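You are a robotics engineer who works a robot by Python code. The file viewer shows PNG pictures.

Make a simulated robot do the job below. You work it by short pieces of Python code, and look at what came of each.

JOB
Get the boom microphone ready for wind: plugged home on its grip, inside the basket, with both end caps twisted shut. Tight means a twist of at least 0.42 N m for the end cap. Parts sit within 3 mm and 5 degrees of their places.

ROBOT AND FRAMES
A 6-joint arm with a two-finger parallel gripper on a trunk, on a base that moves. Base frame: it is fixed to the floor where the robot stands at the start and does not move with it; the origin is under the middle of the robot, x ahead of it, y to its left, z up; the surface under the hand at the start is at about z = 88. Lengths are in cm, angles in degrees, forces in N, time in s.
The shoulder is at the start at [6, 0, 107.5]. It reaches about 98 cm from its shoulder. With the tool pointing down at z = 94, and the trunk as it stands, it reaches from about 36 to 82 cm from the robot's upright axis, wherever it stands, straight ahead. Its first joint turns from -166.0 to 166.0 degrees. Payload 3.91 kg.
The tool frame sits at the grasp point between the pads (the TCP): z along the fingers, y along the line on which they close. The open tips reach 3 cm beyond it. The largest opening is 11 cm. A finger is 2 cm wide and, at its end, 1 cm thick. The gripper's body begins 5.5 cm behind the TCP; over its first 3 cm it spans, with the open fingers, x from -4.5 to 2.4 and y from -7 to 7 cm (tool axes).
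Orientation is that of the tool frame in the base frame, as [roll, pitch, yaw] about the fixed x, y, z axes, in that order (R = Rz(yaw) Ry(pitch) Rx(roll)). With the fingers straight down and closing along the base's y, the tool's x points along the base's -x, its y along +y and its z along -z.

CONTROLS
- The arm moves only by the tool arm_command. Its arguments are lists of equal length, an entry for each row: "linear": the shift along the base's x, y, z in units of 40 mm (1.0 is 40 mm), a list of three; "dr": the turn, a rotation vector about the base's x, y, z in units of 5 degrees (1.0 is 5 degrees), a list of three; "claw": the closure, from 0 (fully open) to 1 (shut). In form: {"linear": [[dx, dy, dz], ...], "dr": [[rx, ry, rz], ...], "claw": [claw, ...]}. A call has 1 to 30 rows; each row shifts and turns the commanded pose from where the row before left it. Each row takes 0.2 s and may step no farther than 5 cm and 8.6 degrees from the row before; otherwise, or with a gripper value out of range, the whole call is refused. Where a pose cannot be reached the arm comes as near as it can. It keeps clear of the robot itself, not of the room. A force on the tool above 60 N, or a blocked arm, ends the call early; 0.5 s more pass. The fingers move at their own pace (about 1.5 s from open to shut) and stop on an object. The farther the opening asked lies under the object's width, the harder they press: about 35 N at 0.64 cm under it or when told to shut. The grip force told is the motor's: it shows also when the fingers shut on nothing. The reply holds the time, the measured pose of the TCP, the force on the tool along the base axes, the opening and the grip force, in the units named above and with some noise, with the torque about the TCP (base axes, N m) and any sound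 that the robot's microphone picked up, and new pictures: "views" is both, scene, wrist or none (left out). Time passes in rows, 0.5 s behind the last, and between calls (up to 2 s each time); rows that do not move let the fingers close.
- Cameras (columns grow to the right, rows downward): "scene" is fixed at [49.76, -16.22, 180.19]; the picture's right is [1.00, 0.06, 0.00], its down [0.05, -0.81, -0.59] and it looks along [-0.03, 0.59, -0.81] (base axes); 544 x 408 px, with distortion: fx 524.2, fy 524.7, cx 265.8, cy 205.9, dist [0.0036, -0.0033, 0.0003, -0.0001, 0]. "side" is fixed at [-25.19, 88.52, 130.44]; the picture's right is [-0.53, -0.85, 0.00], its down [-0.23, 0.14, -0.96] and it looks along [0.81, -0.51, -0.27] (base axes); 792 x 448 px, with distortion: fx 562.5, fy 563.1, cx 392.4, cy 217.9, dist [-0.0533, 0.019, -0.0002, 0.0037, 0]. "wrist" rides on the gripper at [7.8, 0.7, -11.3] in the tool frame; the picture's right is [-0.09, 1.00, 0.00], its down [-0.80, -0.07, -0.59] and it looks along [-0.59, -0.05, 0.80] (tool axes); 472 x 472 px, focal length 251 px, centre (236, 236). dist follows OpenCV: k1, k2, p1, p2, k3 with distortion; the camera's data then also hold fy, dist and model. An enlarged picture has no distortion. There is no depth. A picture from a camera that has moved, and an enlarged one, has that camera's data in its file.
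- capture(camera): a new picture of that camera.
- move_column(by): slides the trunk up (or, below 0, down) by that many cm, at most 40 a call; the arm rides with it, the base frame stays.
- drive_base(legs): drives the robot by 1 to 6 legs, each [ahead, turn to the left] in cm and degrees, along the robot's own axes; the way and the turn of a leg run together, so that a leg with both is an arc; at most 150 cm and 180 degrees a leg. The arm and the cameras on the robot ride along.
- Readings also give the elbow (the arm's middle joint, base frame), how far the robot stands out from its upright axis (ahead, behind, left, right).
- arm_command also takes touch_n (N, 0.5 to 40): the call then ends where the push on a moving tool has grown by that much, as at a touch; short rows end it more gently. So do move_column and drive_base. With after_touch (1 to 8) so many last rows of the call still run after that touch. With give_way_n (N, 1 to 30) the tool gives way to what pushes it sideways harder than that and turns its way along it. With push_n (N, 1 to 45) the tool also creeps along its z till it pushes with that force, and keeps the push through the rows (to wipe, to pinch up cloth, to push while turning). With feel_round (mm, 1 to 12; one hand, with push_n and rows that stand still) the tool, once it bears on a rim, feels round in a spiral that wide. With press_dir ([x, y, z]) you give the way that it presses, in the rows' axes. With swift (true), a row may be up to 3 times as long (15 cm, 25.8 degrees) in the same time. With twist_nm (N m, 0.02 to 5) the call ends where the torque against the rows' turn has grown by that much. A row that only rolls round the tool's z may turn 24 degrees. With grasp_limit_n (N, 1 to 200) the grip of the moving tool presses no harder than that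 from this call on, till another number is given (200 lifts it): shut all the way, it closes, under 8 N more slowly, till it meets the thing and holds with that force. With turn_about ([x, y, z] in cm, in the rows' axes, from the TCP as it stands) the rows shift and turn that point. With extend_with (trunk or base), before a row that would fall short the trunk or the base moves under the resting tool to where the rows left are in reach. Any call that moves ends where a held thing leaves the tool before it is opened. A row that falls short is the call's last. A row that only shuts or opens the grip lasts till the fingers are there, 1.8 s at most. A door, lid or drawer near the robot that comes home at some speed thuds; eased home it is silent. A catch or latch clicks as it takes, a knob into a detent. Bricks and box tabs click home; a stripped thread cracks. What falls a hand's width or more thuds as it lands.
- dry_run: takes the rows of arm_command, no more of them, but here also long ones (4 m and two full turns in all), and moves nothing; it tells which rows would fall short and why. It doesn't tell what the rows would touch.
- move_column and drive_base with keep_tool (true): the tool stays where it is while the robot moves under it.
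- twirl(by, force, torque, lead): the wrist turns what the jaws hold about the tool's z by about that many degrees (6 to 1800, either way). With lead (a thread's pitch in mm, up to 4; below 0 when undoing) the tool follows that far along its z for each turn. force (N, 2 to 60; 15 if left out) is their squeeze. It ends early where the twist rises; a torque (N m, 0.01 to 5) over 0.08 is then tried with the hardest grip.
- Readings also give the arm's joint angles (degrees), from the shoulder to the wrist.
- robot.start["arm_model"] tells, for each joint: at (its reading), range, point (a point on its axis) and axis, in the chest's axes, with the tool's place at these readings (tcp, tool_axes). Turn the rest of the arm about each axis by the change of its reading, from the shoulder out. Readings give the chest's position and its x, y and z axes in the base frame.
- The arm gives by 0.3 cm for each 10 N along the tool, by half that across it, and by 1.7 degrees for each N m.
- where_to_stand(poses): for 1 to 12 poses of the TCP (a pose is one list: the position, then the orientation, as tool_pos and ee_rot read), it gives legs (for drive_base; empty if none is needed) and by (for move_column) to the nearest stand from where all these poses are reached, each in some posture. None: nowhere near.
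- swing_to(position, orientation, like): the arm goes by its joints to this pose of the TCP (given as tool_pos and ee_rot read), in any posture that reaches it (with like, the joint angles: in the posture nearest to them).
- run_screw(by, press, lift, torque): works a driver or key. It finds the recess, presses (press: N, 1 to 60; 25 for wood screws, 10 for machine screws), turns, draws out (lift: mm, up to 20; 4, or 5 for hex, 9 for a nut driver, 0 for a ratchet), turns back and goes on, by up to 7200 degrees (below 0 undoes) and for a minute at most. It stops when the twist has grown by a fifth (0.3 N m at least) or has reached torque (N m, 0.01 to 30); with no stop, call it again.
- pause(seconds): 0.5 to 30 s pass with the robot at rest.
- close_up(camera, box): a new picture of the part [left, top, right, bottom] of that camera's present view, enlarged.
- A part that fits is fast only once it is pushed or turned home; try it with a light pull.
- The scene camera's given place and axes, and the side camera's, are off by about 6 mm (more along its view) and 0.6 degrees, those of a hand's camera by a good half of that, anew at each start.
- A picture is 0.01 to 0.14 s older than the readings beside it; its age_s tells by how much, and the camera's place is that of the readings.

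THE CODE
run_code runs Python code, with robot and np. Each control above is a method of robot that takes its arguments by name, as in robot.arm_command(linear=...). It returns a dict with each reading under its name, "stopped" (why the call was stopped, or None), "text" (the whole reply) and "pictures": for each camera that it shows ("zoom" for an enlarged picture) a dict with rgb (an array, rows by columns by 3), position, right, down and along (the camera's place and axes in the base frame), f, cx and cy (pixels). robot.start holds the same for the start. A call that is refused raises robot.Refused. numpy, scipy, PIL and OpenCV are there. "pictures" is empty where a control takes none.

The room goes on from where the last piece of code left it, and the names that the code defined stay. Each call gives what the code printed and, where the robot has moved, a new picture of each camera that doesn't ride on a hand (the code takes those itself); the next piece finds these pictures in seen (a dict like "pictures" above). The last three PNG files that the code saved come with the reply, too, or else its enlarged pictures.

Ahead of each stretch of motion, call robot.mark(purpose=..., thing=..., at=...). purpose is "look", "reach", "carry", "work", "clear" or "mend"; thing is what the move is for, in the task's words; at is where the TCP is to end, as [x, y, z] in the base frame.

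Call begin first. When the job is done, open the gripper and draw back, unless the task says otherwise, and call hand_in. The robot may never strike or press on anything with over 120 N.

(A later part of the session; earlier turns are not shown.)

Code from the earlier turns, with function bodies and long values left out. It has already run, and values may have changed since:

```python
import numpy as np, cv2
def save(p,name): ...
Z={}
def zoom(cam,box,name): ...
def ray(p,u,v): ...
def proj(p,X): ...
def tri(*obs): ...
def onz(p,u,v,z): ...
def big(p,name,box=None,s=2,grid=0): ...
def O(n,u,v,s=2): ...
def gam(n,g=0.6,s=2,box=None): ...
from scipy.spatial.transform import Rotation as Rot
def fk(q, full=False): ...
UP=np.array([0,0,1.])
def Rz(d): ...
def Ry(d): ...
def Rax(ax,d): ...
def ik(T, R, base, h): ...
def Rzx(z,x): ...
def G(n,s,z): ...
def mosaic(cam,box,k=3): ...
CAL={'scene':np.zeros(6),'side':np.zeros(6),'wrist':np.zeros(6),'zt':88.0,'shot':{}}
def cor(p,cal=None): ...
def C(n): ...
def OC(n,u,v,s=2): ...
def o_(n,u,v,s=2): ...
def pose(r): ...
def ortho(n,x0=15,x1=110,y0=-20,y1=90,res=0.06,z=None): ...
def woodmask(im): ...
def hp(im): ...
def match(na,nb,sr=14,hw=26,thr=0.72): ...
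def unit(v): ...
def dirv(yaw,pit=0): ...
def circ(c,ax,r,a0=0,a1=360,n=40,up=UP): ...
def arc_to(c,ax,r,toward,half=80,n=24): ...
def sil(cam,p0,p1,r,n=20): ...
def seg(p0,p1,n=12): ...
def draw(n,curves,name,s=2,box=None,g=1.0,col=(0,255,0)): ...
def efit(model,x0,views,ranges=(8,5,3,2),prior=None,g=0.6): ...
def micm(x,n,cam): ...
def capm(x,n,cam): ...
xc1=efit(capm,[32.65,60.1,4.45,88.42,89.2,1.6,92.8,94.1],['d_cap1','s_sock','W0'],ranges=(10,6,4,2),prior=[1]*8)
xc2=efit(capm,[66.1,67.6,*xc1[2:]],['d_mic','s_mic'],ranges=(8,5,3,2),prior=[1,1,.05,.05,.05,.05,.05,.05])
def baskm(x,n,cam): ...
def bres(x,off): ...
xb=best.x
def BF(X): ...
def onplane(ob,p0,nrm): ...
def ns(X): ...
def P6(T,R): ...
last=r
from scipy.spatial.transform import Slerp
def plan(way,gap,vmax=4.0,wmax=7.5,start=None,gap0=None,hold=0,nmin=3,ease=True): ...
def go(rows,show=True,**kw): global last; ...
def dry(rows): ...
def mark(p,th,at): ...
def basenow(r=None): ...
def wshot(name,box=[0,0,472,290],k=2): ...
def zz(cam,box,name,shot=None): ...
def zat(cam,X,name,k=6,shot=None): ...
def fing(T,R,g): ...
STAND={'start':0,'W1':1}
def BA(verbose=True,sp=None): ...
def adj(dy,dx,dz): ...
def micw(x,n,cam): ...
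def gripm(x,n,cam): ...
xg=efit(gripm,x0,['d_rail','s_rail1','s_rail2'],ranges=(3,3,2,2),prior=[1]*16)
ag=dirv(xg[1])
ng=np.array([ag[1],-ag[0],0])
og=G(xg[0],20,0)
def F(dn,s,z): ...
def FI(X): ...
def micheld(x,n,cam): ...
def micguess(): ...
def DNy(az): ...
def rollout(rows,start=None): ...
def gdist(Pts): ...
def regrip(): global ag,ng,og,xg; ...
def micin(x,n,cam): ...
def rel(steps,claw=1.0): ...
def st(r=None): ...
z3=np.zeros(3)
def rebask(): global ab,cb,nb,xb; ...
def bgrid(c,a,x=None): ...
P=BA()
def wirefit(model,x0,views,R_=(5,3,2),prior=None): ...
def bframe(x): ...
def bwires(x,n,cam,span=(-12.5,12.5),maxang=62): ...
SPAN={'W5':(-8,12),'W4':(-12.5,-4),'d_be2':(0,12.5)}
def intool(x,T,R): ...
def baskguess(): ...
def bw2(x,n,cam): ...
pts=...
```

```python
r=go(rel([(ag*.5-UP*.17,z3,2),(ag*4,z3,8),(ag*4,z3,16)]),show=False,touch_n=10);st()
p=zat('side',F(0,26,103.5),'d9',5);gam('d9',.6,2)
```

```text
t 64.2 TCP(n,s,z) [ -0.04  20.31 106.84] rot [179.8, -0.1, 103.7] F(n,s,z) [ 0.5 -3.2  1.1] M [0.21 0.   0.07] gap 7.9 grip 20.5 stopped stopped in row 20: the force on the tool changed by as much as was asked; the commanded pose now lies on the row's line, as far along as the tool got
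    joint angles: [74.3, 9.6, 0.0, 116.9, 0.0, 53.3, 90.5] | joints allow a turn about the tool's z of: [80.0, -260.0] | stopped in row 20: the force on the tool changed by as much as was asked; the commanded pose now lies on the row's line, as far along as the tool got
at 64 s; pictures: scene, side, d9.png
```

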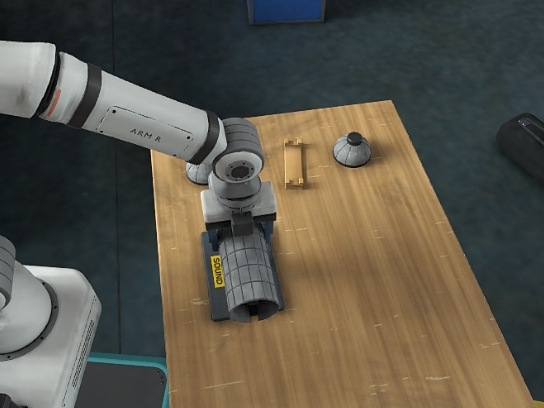

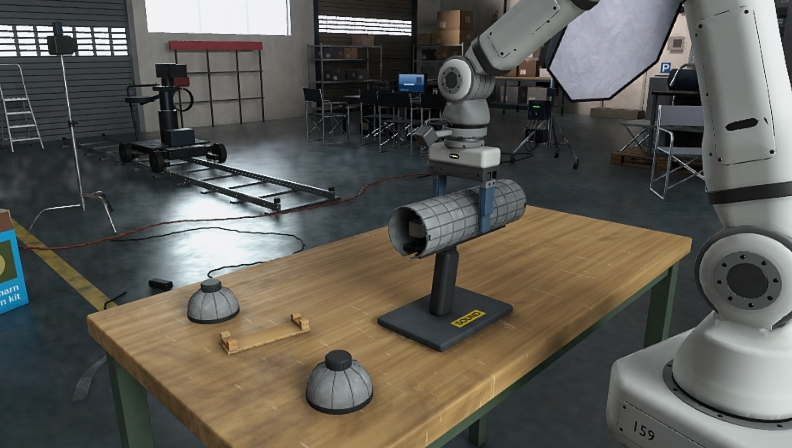

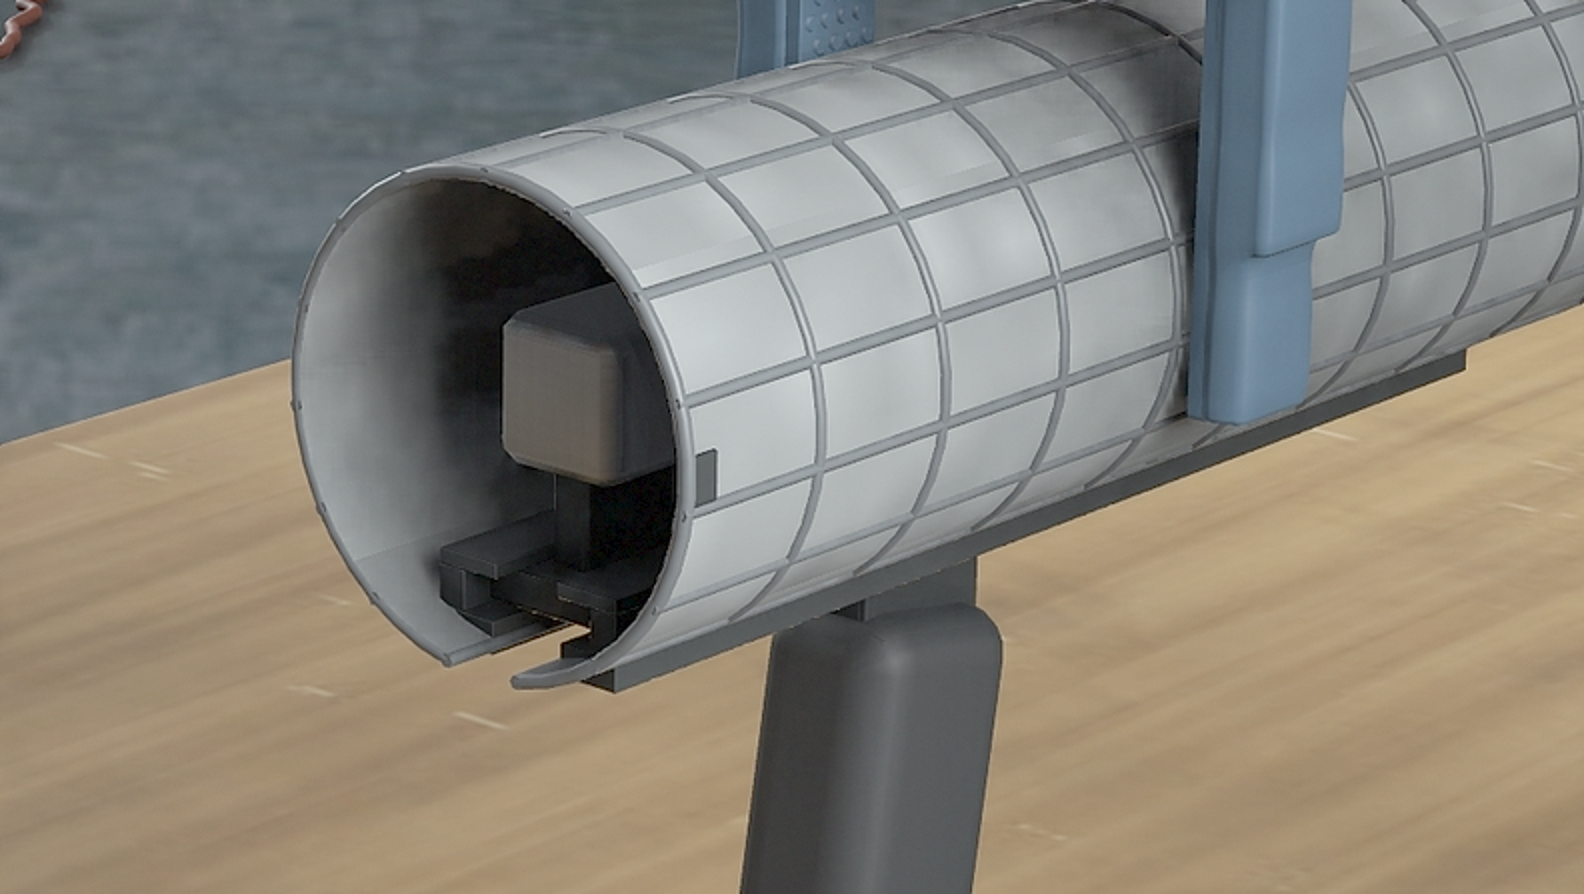

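```python
r=go(rel([(ag*.5,z3,5),(z3,z3,2)]),show=False,touch_n=14);st()
p=zat('side',F(0,26,103.5),'d9',5);gam('d9',.6,2)
```

```text
t 65.8 TCP(n,s,z) [ -0.11  20.43 106.93] rot [179.9, 0.2, 103.8] F(n,s,z) [ -0.1 -13.    2.8] M [-0.05  0.07 -0.02] gap 7.9 grip 20.4 stopped None
    joint angles: [73.7, 9.6, 0.0, 116.9, -0.5, 53.3, 91.4] | joints allow a turn about the tool's z of: [80.0, -260.0]
at 66 s; pictures: scene, side, d9.png
```

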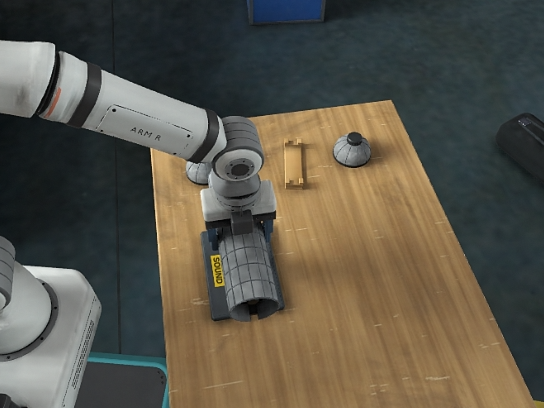

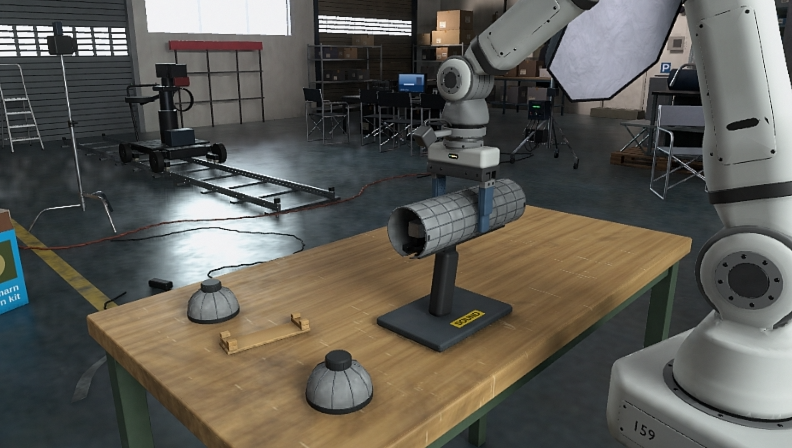

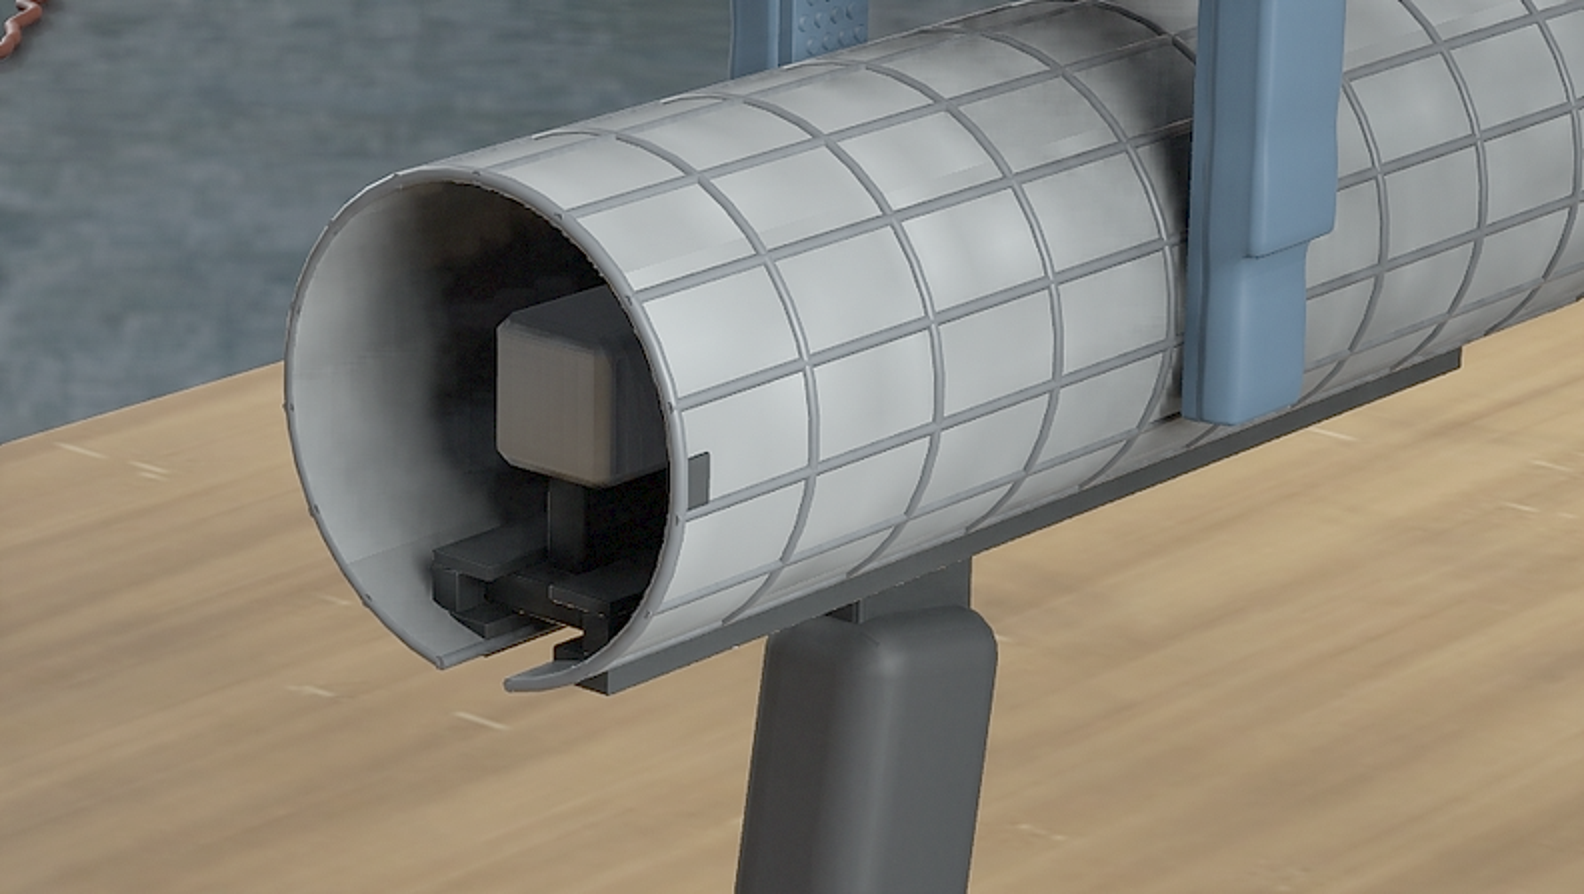

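```python
r=go(rel([(-ag*.42,z3,2),(z3,z3,2)]),show=False);st()
zat('side',F(0,26,103.5),'d9',5);zat('side',F(0,22,91),'d9b',4)
def shift(na,nb,X,hw=25,sr=20):
    a,b=C(na),C(nb);out=[]
    ua=proj(a,X)[0];s=b['f']/a['f'];M=np.array([[s,0,b['cx']-s*a['cx']],[0,s,b['cy']-s*a['cy']]])
    ia=cv2.warpAffine(a['rgb'],M,b['rgb'].shape[1::-1],flags=cv2.INTER_CUBIC).astype(np.float32);ib=b['rgb'].astype(np.float32)
    x,y=np.round(proj(b,X)[0]).astype(int);rr=cv2.matchTemplate(ib[y-hw-sr:y+hw+sr+1,x-hw-sr:x+hw+sr+1],ia[y-hw:y+hw+1,x-hw:x+hw+1],cv2.TM_CCOEFF_NORMED);_,mx,_,(i,j)=cv2.minMaxLoc(rr)
    dx=i-sr+(rr[j,i-1]-rr[j,i+1])/(2*(rr[j,i-1]-2*mx+rr[j,i+1]));dy=j-sr+(rr[j-1,i]-rr[j+1,i])/(2*(rr[j-1,i]-2*mx+rr[j+1,i]))
    X2=onz(b,x+dx,y+dy,X[2])-onz(b,x,y,X[2]);return np.round([dx,dy,mx],2),np.round([X2@ng,X2@ag],2)
Lab=(P['labelS-x']+P['labelD+x'])/2
print(shift('D0','d9b',Lab))
big(Z['d9b'],'d9b',s=1.5);gam('d9',.6,1.5)
```

```text
t 66.7 TCP(n,s,z) [ -0.1   20.41 106.89] rot [179.8, 0.2, 103.9] F(n,s,z) [-0.2 -1.   1.1] M [-0.12 -0.01  0.01] gap 7.9 grip 20.0 stopped None
    joint angles: [74.1, 9.6, 0.0, 116.9, -0.1, 53.3, 90.8] | joints allow a turn about the tool's z of: [80.0, -260.0]
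(array([-2.91,  1.82,  0.96]), array([-0.01,  0.21]))
at 67 s; pictures: scene, side, d9b.png, d9.png
```

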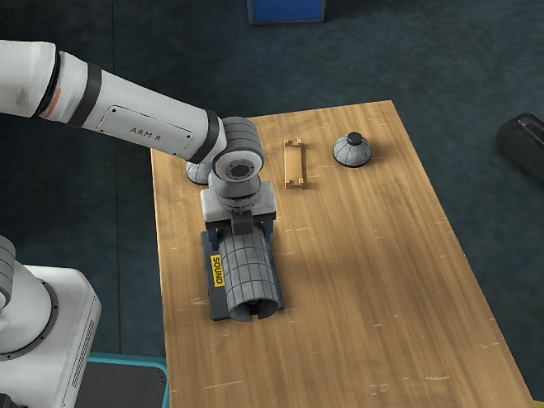

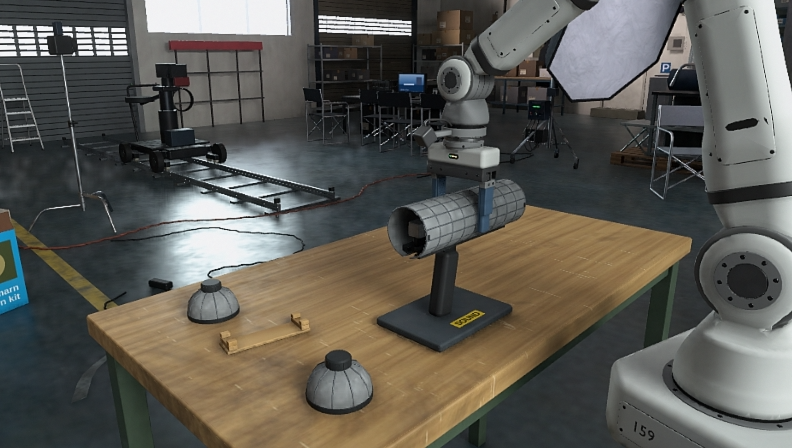

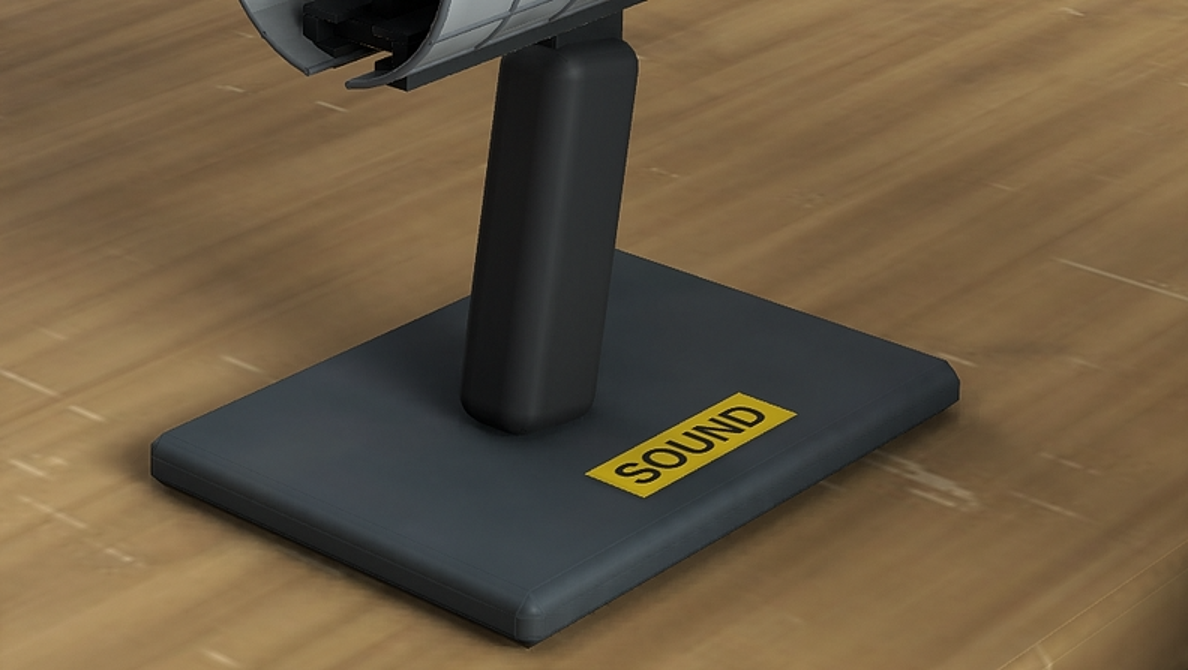

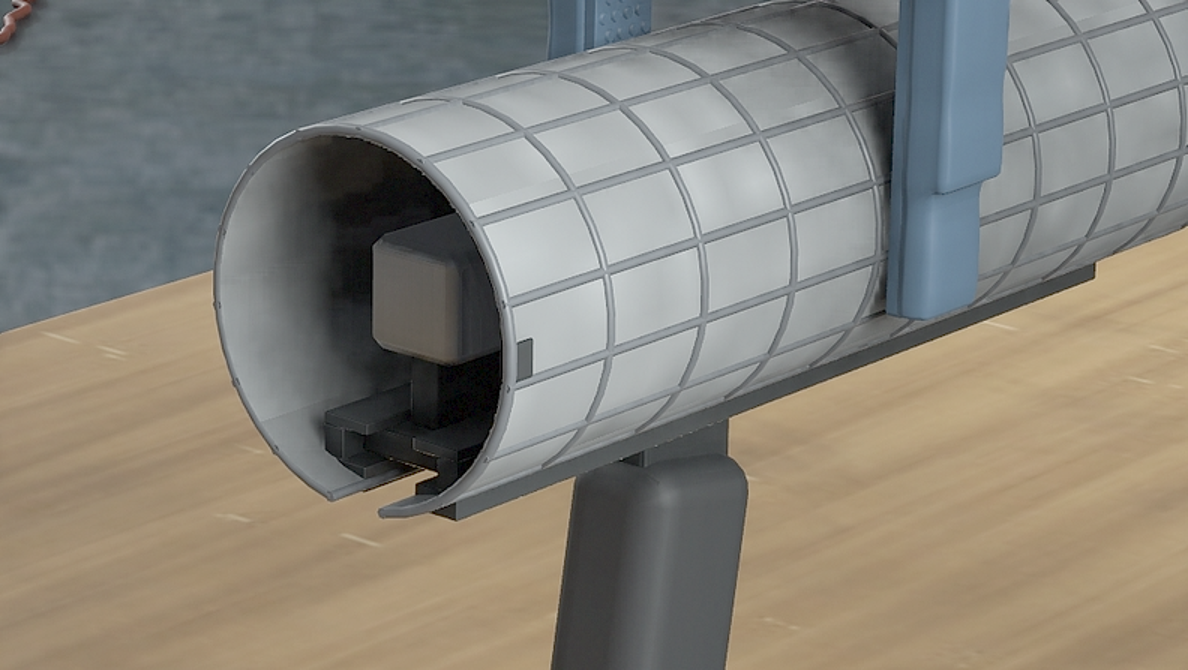

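```python
r=go(rel([(-ag*.22,z3,2),(z3,z3,2)]),show=False);st()
```

```text
t 67.6 TCP(n,s,z) [ -0.09  20.24 106.74] rot [179.7, 0.2, 103.7] F(n,s,z) [-0.   1.   0.4] M [0.08 0.1  0.02] gap 7.9 grip 20.2 stopped None
    joint angles: [74.3, 9.6, 0.0, 116.9, -0.1, 53.3, 90.5] | joints allow a turn about the tool's z of: [80.0, -260.0]
at 68 s; pictures: scene, side
```

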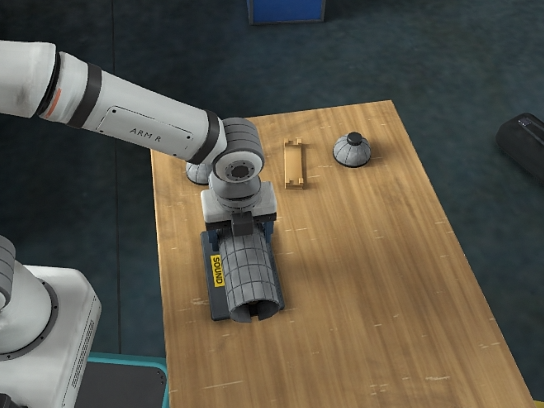

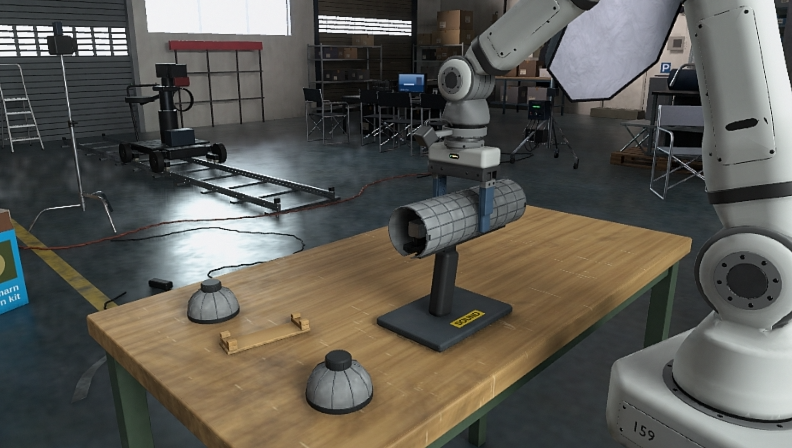

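```python
T,R=pose(last)
mark('clear','basket',T+UP*11)
r=go(dict(linear=[[0,0,0]],dr=[[0,0,0]],claw=[1-10.4/11]),show=False,grasp_limit_n=200);st()
last=robot.move_column(by=10.8);print(last['text'])
wshot('W10');STAND['W10']=1
zat('side',F(0,20,104.5),'d10',3.5);zat('scene',F(0,10,105.6),'s10',5)
big(Z['W10'],'W10',s=1.3);big(Z['d10'],'d10',s=1.5);gam('s10',.6,2)
```

```text
t 68.4 TCP(n,s,z) [ -0.09  20.23 106.73] rot [179.7, 0.2, 103.7] F(n,s,z) [-0.2 -0.1  0.1] M [ 0.05  0.02 -0.02] gap 10.4 grip 0.2 stopped None
    joint angles: [74.4, 9.6, 0.0, 116.9, -0.1, 53.3, 90.5] | joints allow a turn about the tool's z of: [80.0, -260.0]
t: 70.3
tool_pos: [44.06, 31.67, 117.59]
ee_rot: [179.7, 0.2, 103.7]
wrist_force: [0.4, -0.2, 0.3]
moment: [0.04, 0.03, -0.02]
finger_gap: 10.4
gripper_force: 0.1
joint angles: [74.4, 9.6, 0.0, 116.7, -0.1, 53.4, 90.5]
elbow: [12.76, 24.13, 157.06]
trunk travel left (down, up): [-60.8, 0.2]
robot x, y, heading: [2.38, 15.2, 88.6]
stands out: [27.6, 26.0, 27.2, 47.7]
chest position: [2.69, 15.17, 118.18]
chest axes: [[0.0232, 0.9997, 0.0], [-0.9997, 0.0232, -0.0001], [-0.0001, 0.0, 1.0]]
at 70 s; pictures: scene, side, W10.png, d10.png, s10.png
```

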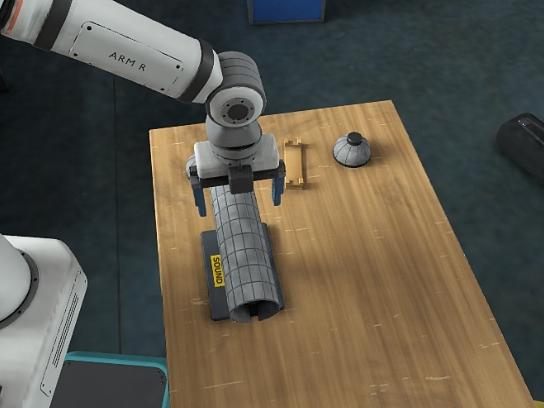

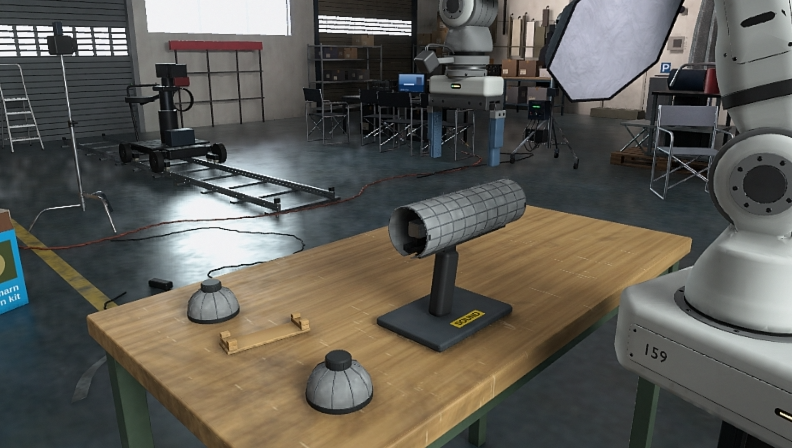

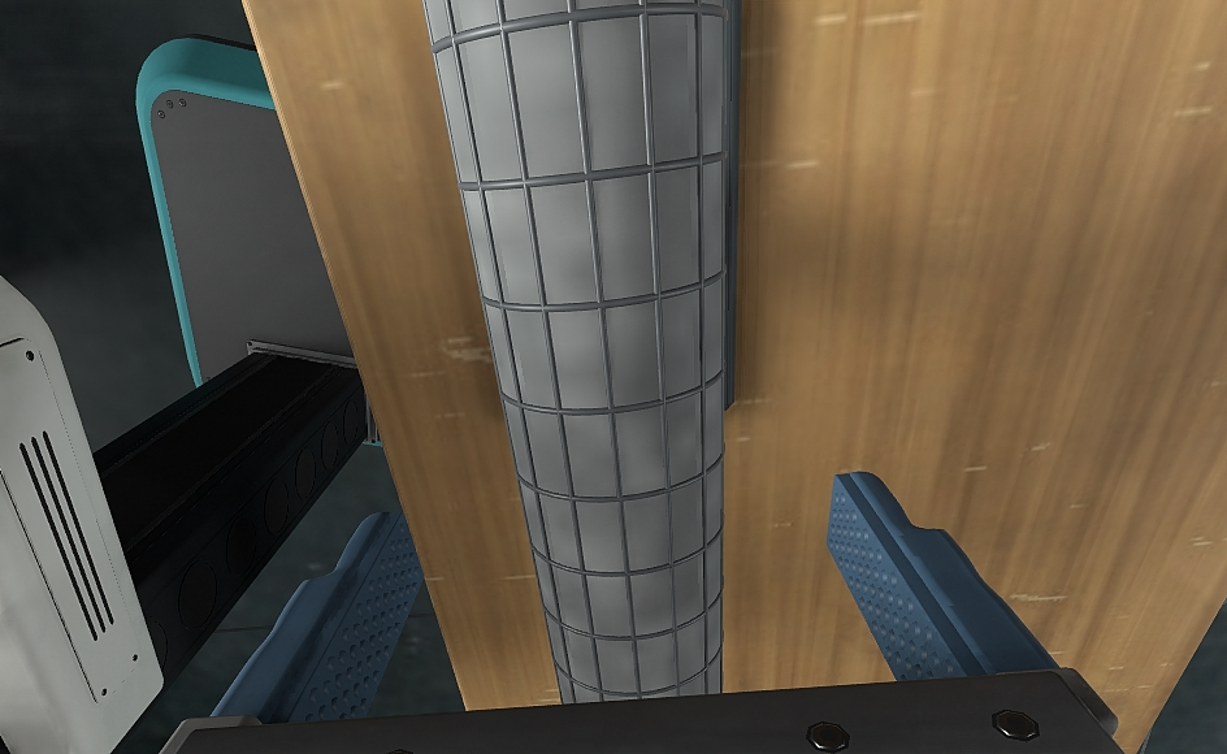

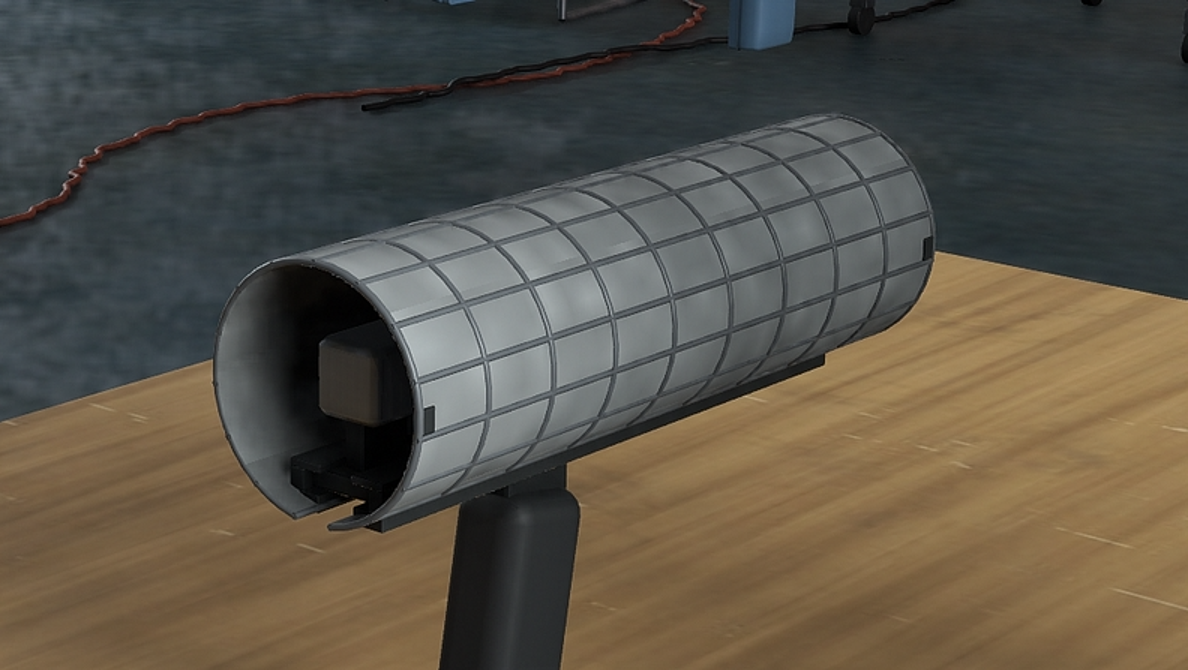

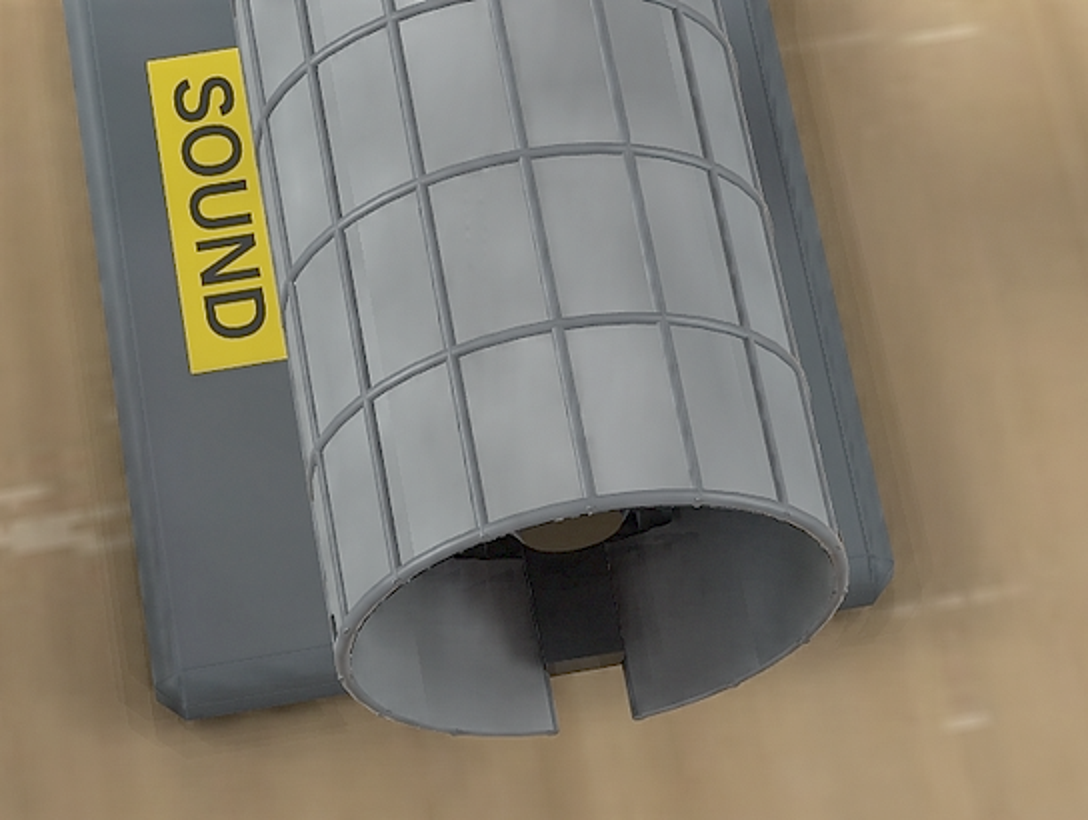

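```python
XB0=np.r_[F(0,19.9,105.56),xg[1],0,0];SPAN.update({'W10':(-10,9),'d10':(-12.5,12.8),'s10':(-12.8,-4)})
XM=wirefit(bw2,XB0,['W10','d10','s10'],R_=(6,4,3),prior=[1,1,1,1,1,2])
c,a,e1,e2=bframe(XM);print('centre',FI(c),'front',FI(c-a*xb[5]/2),'rear',FI(c+a*xb[5]/2))
def recaps():
    global xc1,xc2
    x0=xc1.copy();x0[:2]=tri(OC('d_mic',547,249,1),OC('s_sock',171,58,1))[0][:2];x0[[3,4,6,7]]+=CAL['zt']+.03-x0[3]
    xc1=efit(capm,x0,['d_cap1','s_sock','W0'],ranges=(8,5,3,2),prior=[1]*8)
    xc2=efit(capm,[*tri(OC('d_mic',194,49,1),OC('s_mic',427,86,1))[0][:2],*xc1[2:]],['d_mic','s_mic'],ranges=(6,4,3,2),prior=[1,1,.05,.05,.05,.05,.05,.05])
recaps()
b,h=basenow()
def RJ(T,z,j7,b,h,flip=0):
    """orientation with tool z and the given last joint angle"""
    R=Rzx(z,UP if abs(z[2])<.9 else [1,0,0]);q=ik(T,R,b,h)[flip];return Rax(z,j7-q[6])@R
Tf=F(0,-2.0,105.56)
for j7 in(-160,0,160): R=RJ(Tf,ag,j7,b,h);print(ik(Tf,R,b,h)[0].round(0),R[:,0].round(2))
for j7 in(-160,-100,0,90): R=RJ(np.r_[xc1[:2],96],-UP,j7,b,h);print(ik(np.r_[xc1[:2],96],R,b,h)[0].round(0),np.degrees(np.arctan2(R[1,0],R[0,0])))
draw('s10',[k for k,_ in bw2(XM,'s10',C('s10'))]+[circ(c-a*xb[5]/2,a,xb[4])],'a',s=1.5);draw('d10',[k for k,_ in bw2(XM,'d10',C('d10'))]+[circ(c+a*xb[5]/2,a,xb[4]),circ(c-a*xb[5]/2,a,xb[4])],'b',s=2);
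```

```text
wirefit [ 44.171  31.393 105.55  104.017  -0.011   0.445] 0.25
centre [  0.04  19.88 105.55] front [  0.1    6.5  105.55] rear [ -0.02  33.25 105.55]
fit [32.947 60.357  4.432 88.099 88.834  1.732 92.584 93.806] med res px 0.26
fit [66.582 67.738  4.423 88.086 88.819  1.723 92.59  93.839] med res px 0.24
[ 120.   61.    0.   87.   50.  113. -160.] [ 0.08  0.02 -1.  ]
[120.  61.   0.  87.  50. 113.   0.] [-0.41 -0.1   0.91]
[120.  61.   0.  87.  50. 113. 160.] [ 0.68  0.17 -0.71]
[  36.   39.    0.  112.    0.   29. -160.] 32.456597592556776
[  36.   39.    0.  112.    0.   29. -100.] -27.543402407443228
[ 36.  39.   0. 112.   0.  29.  -0.] -127.54340240744322
[ 36.  39.   0. 112.   0.  29.  90.] 142.45659759255676
at 70 s; pictures: a.png, b.png
```

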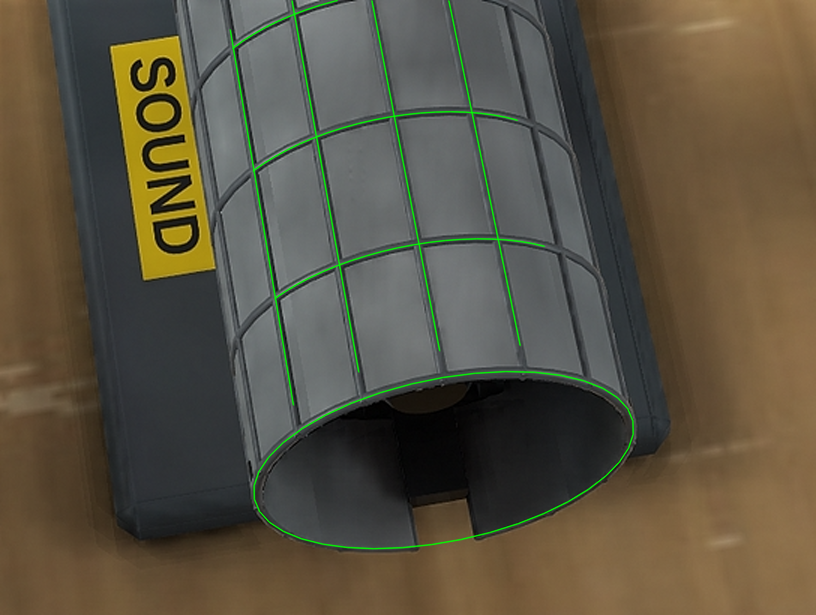

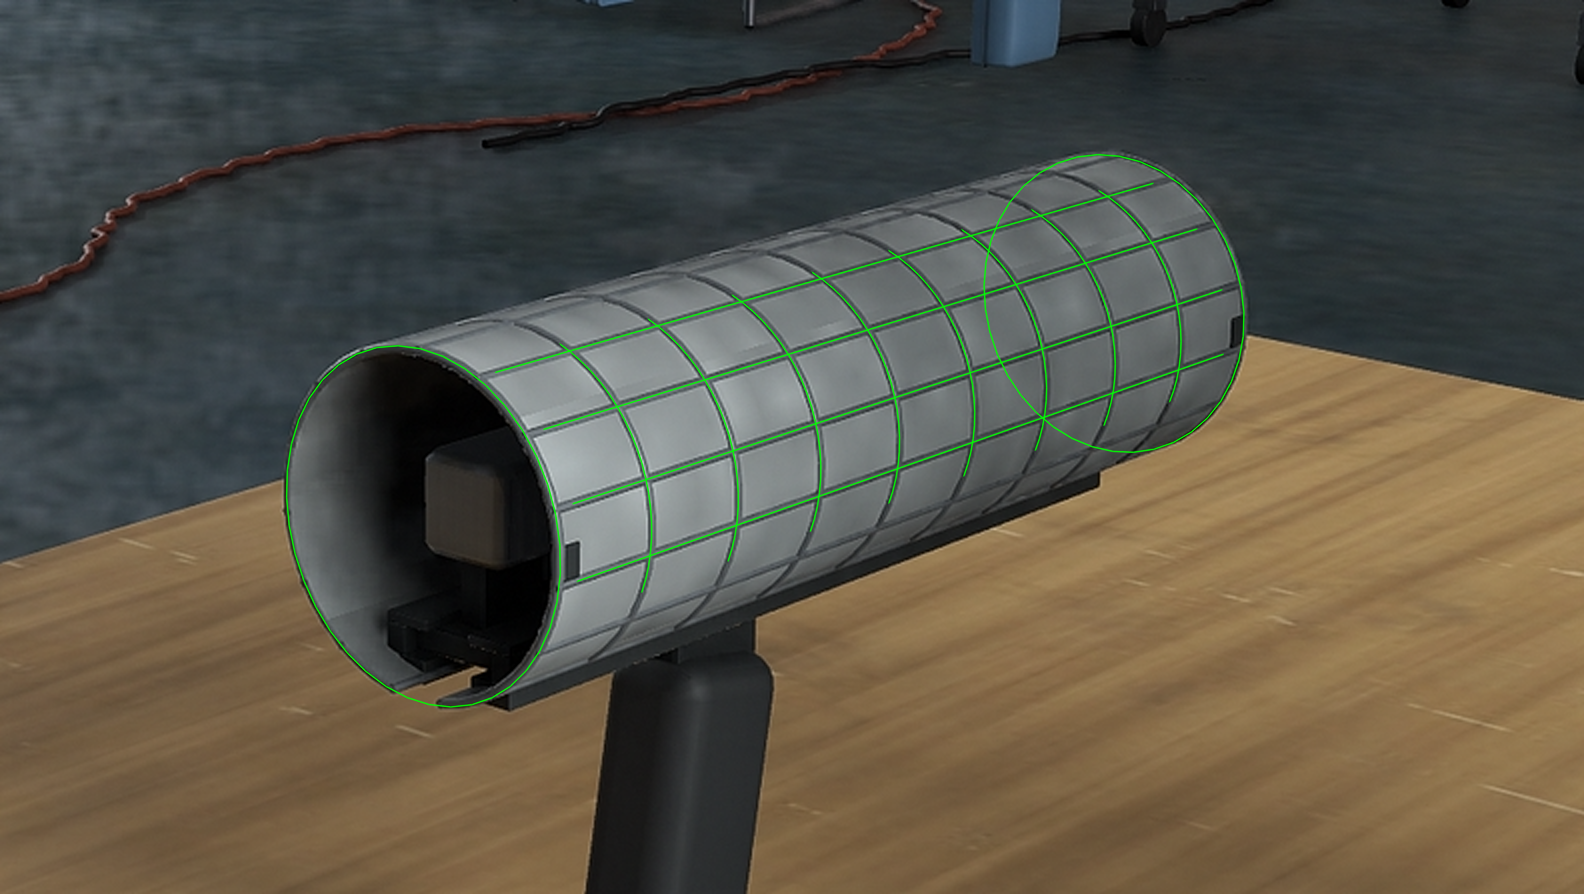

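```python
Tc1=np.r_[xc1[:2],95.72];Rc1=DNy(195)
Rf=Rzx(ag,-UP);Rf=Rax(ag,-3)@Rf
def blend(Ra,Rb,t): return Slerp([0,1],Rot.from_matrix([Ra,Rb]))(t).as_matrix()
def cappts(T,R):
    z=R[:,2];return np.concatenate([circ(T+z*d,z,r) for d,r in[(7.67,4.45),(6.9,4.45),(5.4,3.9),(4,3),(2,1.7)]])
def handpts(T,R):
    p=[(x,y,z) for x in(-4.5,-1,2.4) for y in(-7,-3,0,3,7) for z in(-5.5,-8.5,-12)]+[(x,y,z) for x in(6,10) for y in(-1.5,3) for z in(-10,-14)]+[(x,y,3) for x in(-1,1) for y in(-3.5,3.5)]
    return T+np.array(p)@R.T
def bdist(Pts,s0=6.4,s1=33.4,r=4.0):
    Q=np.stack([(Pts-og)@ng,(Pts-og)@ag+20,Pts[:,2]-105.55],1);rr=np.maximum(np.hypot(Q[:,0],Q[:,2])-r,0);ss=np.maximum(np.maximum(s0-Q[:,1],Q[:,1]-s1),0)
    return np.hypot(rr,ss).min()
def check(rows,start=None,cap=True,base=None,**k):
    b,h=base or basenow()
    for T,R in rollout(rows,start):
        q=ik(T,R,b,h);print(FI(T),'cap',round(bdist(cappts(T,R),**k),1) if cap else '','hand',round(bdist(handpts(T,R),**k),1),None if q is None else q[0].round(0))
Tf=F(.1,-2.6,105.58)
wayC=[(Tc1+UP*5,Rc1),(F(-4,41,117),blend(Rc1,Rf,.15)),(F(-2,20,121.5),blend(Rc1,Rf,.42)),(F(0,1,118),blend(Rc1,Rf,.72)),(F(.1,-2.9,110.5),blend(Rc1,Rf,.93)),(Tf,Rf)]
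rowsC=plan(wayC,0,start=(Tc1,Rc1),vmax=4.2,wmax=7.5);print(len(rowsC['claw']));check(rowsC,(Tc1,Rc1))
def coarse(seq):
    T,R=pose(last);lin=[];dr=[]
    for T2,R2 in seq:
        lin.append(((T2-T)/4).tolist());dr.append((np.degrees(Rot.from_matrix(R2@R.T).as_rotvec())/5).tolist());T,R=T2,R2
    return dict(linear=lin,dr=dr,claw=[.7]*len(lin))
Te=F(.1,-.9,105.55)
seq=[(Tc1+UP*6,Rc1),(Tc1,Rc1)]+wayC+[(Te,Rf)]+[(Te,Rax(ag,k)@Rf) for k in range(30,331,30)]
dry(coarse(seq));
```

```text
23
[-3.98 50.68 97.1 ] cap 16.9 hand 10.3 [ 36.  38.   0. 112.   0.  30.  37.]
[-3.98 50.68 99.87] cap 15.4 hand 10.3 [ 36.  34.   0. 112.   0.  34.  37.]
[ -3.98  50.22 103.97] cap 13.6 hand 9.7 [ 37.  29.   0. 113.   1.  35.  35.]
[ -4.01  48.75 107.84] cap 11.6 hand 9.0 [ 38.  23.   0. 116.   2.  36.  30.]
[ -4.03  46.66 111.42] cap 9.6 hand 9.2 [ 41.  17.   0. 118.   3.  37.  25.]
[ -4.04  44.04 114.63] cap 7.3 hand 8.0 [ 44.  11.   0. 121.   6.  37.  17.]
[ -3.99  40.77 117.11] cap 4.5 hand 6.5 [ 49.   6.   0. 123.  10.  37.   6.]
[ -3.76  37.   118.63] cap 1.8 hand 5.8 [ 56.   2.   0. 127.  20.  35. -13.]
[ -3.4   33.03 119.76] cap 1.9 hand 6.5 [ 65.  -1.   0. 129.  30.  36. -32.]
[ -2.97  29.   120.62] cap 2.5 hand 7.2 [ 74.  -2.   0. 130.  40.  40. -51.]
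[ -2.52  24.92 121.21] cap 3.0 hand 7.7 [ 83.  -1.   0. 130.  47.  46. -68.]
[ -2.08  20.81 121.49] cap 3.3 hand 8.0 [ 92.   1.   0. 129.  52.  52. -82.]
[ -1.65  16.7  121.38] cap 3.3 hand 8.0 [100.   5.   0. 127.  55.  60. -95.]
[ -1.19  12.6  120.97] cap 3.1 hand 7.9 [ 107.   11.    0.  123.   56.   67. -106.]
[ -0.73   8.53 120.32] cap 2.8 hand 7.5 [ 112.   17.    0.  118.   56.   75. -114.]
[ -0.31   4.61 119.42] cap 2.3 hand 7.2 [ 117.   24.    0.  112.   56.   82. -121.]
[ -0.04   1.66 118.37] cap 1.8 hand 7.5 [ 119.   30.    0.  107.   55.   89. -127.]
[  0.04  -0.12 117.1 ] cap 1.2 hand 7.3 [ 121.   36.    0.  102.   55.   95. -133.]
[  0.08  -1.61 115.18] cap 1.1 hand 6.7 [ 122.   42.    0.   98.   54.  101. -139.]
[  0.1   -2.63 112.7 ] cap 1.5 hand 6.3 [ 122.   48.    0.   93.   53.  106. -145.]
[  0.1   -2.89 109.69] cap 1.5 hand 6.1 [ 121.   54.    0.   89.   52.  110. -151.]
[  0.1   -2.75 106.95] cap 1.4 hand 6.1 [ 120.   59.    0.   87.   51.  112. -156.]
[  0.1   -2.6  105.58] cap 1.4 hand 6.0 [ 120.   61.    0.   85.   50.  113. -158.]
20 every row is in reach
at 70 s; pictures: scene, side
```

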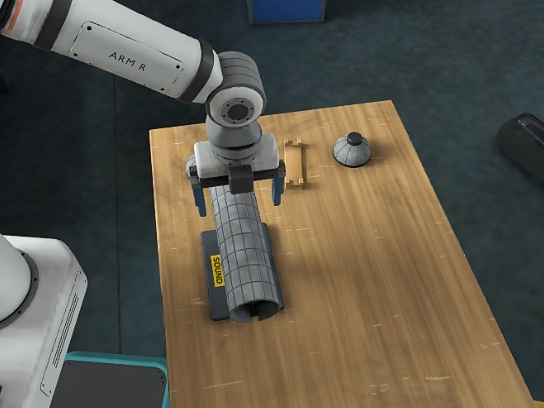

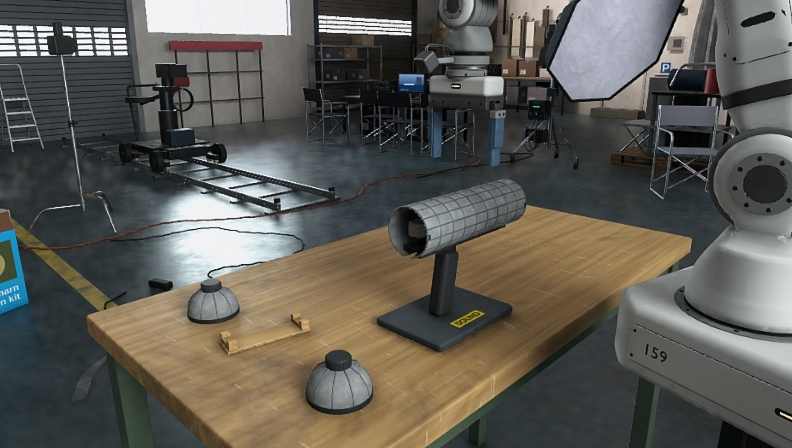

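```python
mark('reach','end cap',Tc1)
rows=plan([(F(-2.6,41,115.5),DNy(160)),(Tc1+UP*5.5,Rc1)],6.0,gap0=10.4,vmax=3.8)
check(rows,cap=False)
r=go(rows,show=False);st()
wshot('W11');STAND['W11']=1
draw('W11',capm(xc1,'',C('W11'))+[circ(np.r_[xc1[:2],xc1[7]],UP,xc1[5]-.22)],'W11',s=1.5);
```

```text
[ -0.13  21.2  117.59] cap  hand 5.6 [ 73.   9.   0. 117.  -0.  53.  90.]
[ -0.36  23.22 117.55] cap  hand 5.5 [ 70.   9.   0. 117.  -0.  53.  88.]
[ -0.72  26.15 117.45] cap  hand 5.2 [ 66.   9.   0. 117.  -0.  53.  84.]
[ -1.06  28.98 117.27] cap  hand 4.9 [ 62.  10.   0. 117.  -0.  53.  81.]
[ -1.4   31.7  117.03] cap  hand 4.6 [ 59.  10.   0. 117.  -0.  53.  77.]
[ -1.73  34.32 116.71] cap  hand 4.9 [ 55.  11.   0. 116.  -0.  53.  74.]
[ -2.05  36.82 116.33] cap  hand 4.7 [ 52.  12.   0. 115.  -0.  52.  69.]
[ -2.36  39.23 115.89] cap  hand 4.9 [ 49.  14.   0. 114.  -0.  52.  65.]
[ -2.67  41.52 115.34] cap  hand 5.9 [ 46.  15.   0. 113.   0.  52.  61.]
[ -2.97  43.71 113.76] cap  hand 7.1 [ 44.  17.   0. 113.   0.  50.  56.]
[ -3.26  45.78 111.05] cap  hand 8.3 [ 41.  21.   0. 113.   0.  47.  51.]
[ -3.52  47.59 107.87] cap  hand 7.5 [ 39.  25.   0. 113.   0.  43.  46.]
[ -3.75  49.19 104.57] cap  hand 8.4 [ 38.  29.   0. 112.   0.  39.  42.]
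[ -3.9   50.19 102.34] cap  hand 9.7 [ 37.  31.   0. 112.   0.  37.  39.]
[ -3.98  50.68 101.22] cap  hand 10.3 [ 36.  33.   0. 112.   0.  35.  37.]
t 73.7 TCP(n,s,z) [ -3.83  50.67 101.3 ] rot [-179.5, -0.1, -165.1] F(n,s,z) [-0.2 -0.   0.7] M [-0.02  0.   -0.01] gap 6.01 grip 0.1 stopped None
    joint angles: [36.2, 33.0, 0.0, 111.5, -0.3, 35.9, 37.8] | joints allow a turn about the tool's z of: [130.0, -210.0]
at 74 s; pictures: scene, side, W11.png
```

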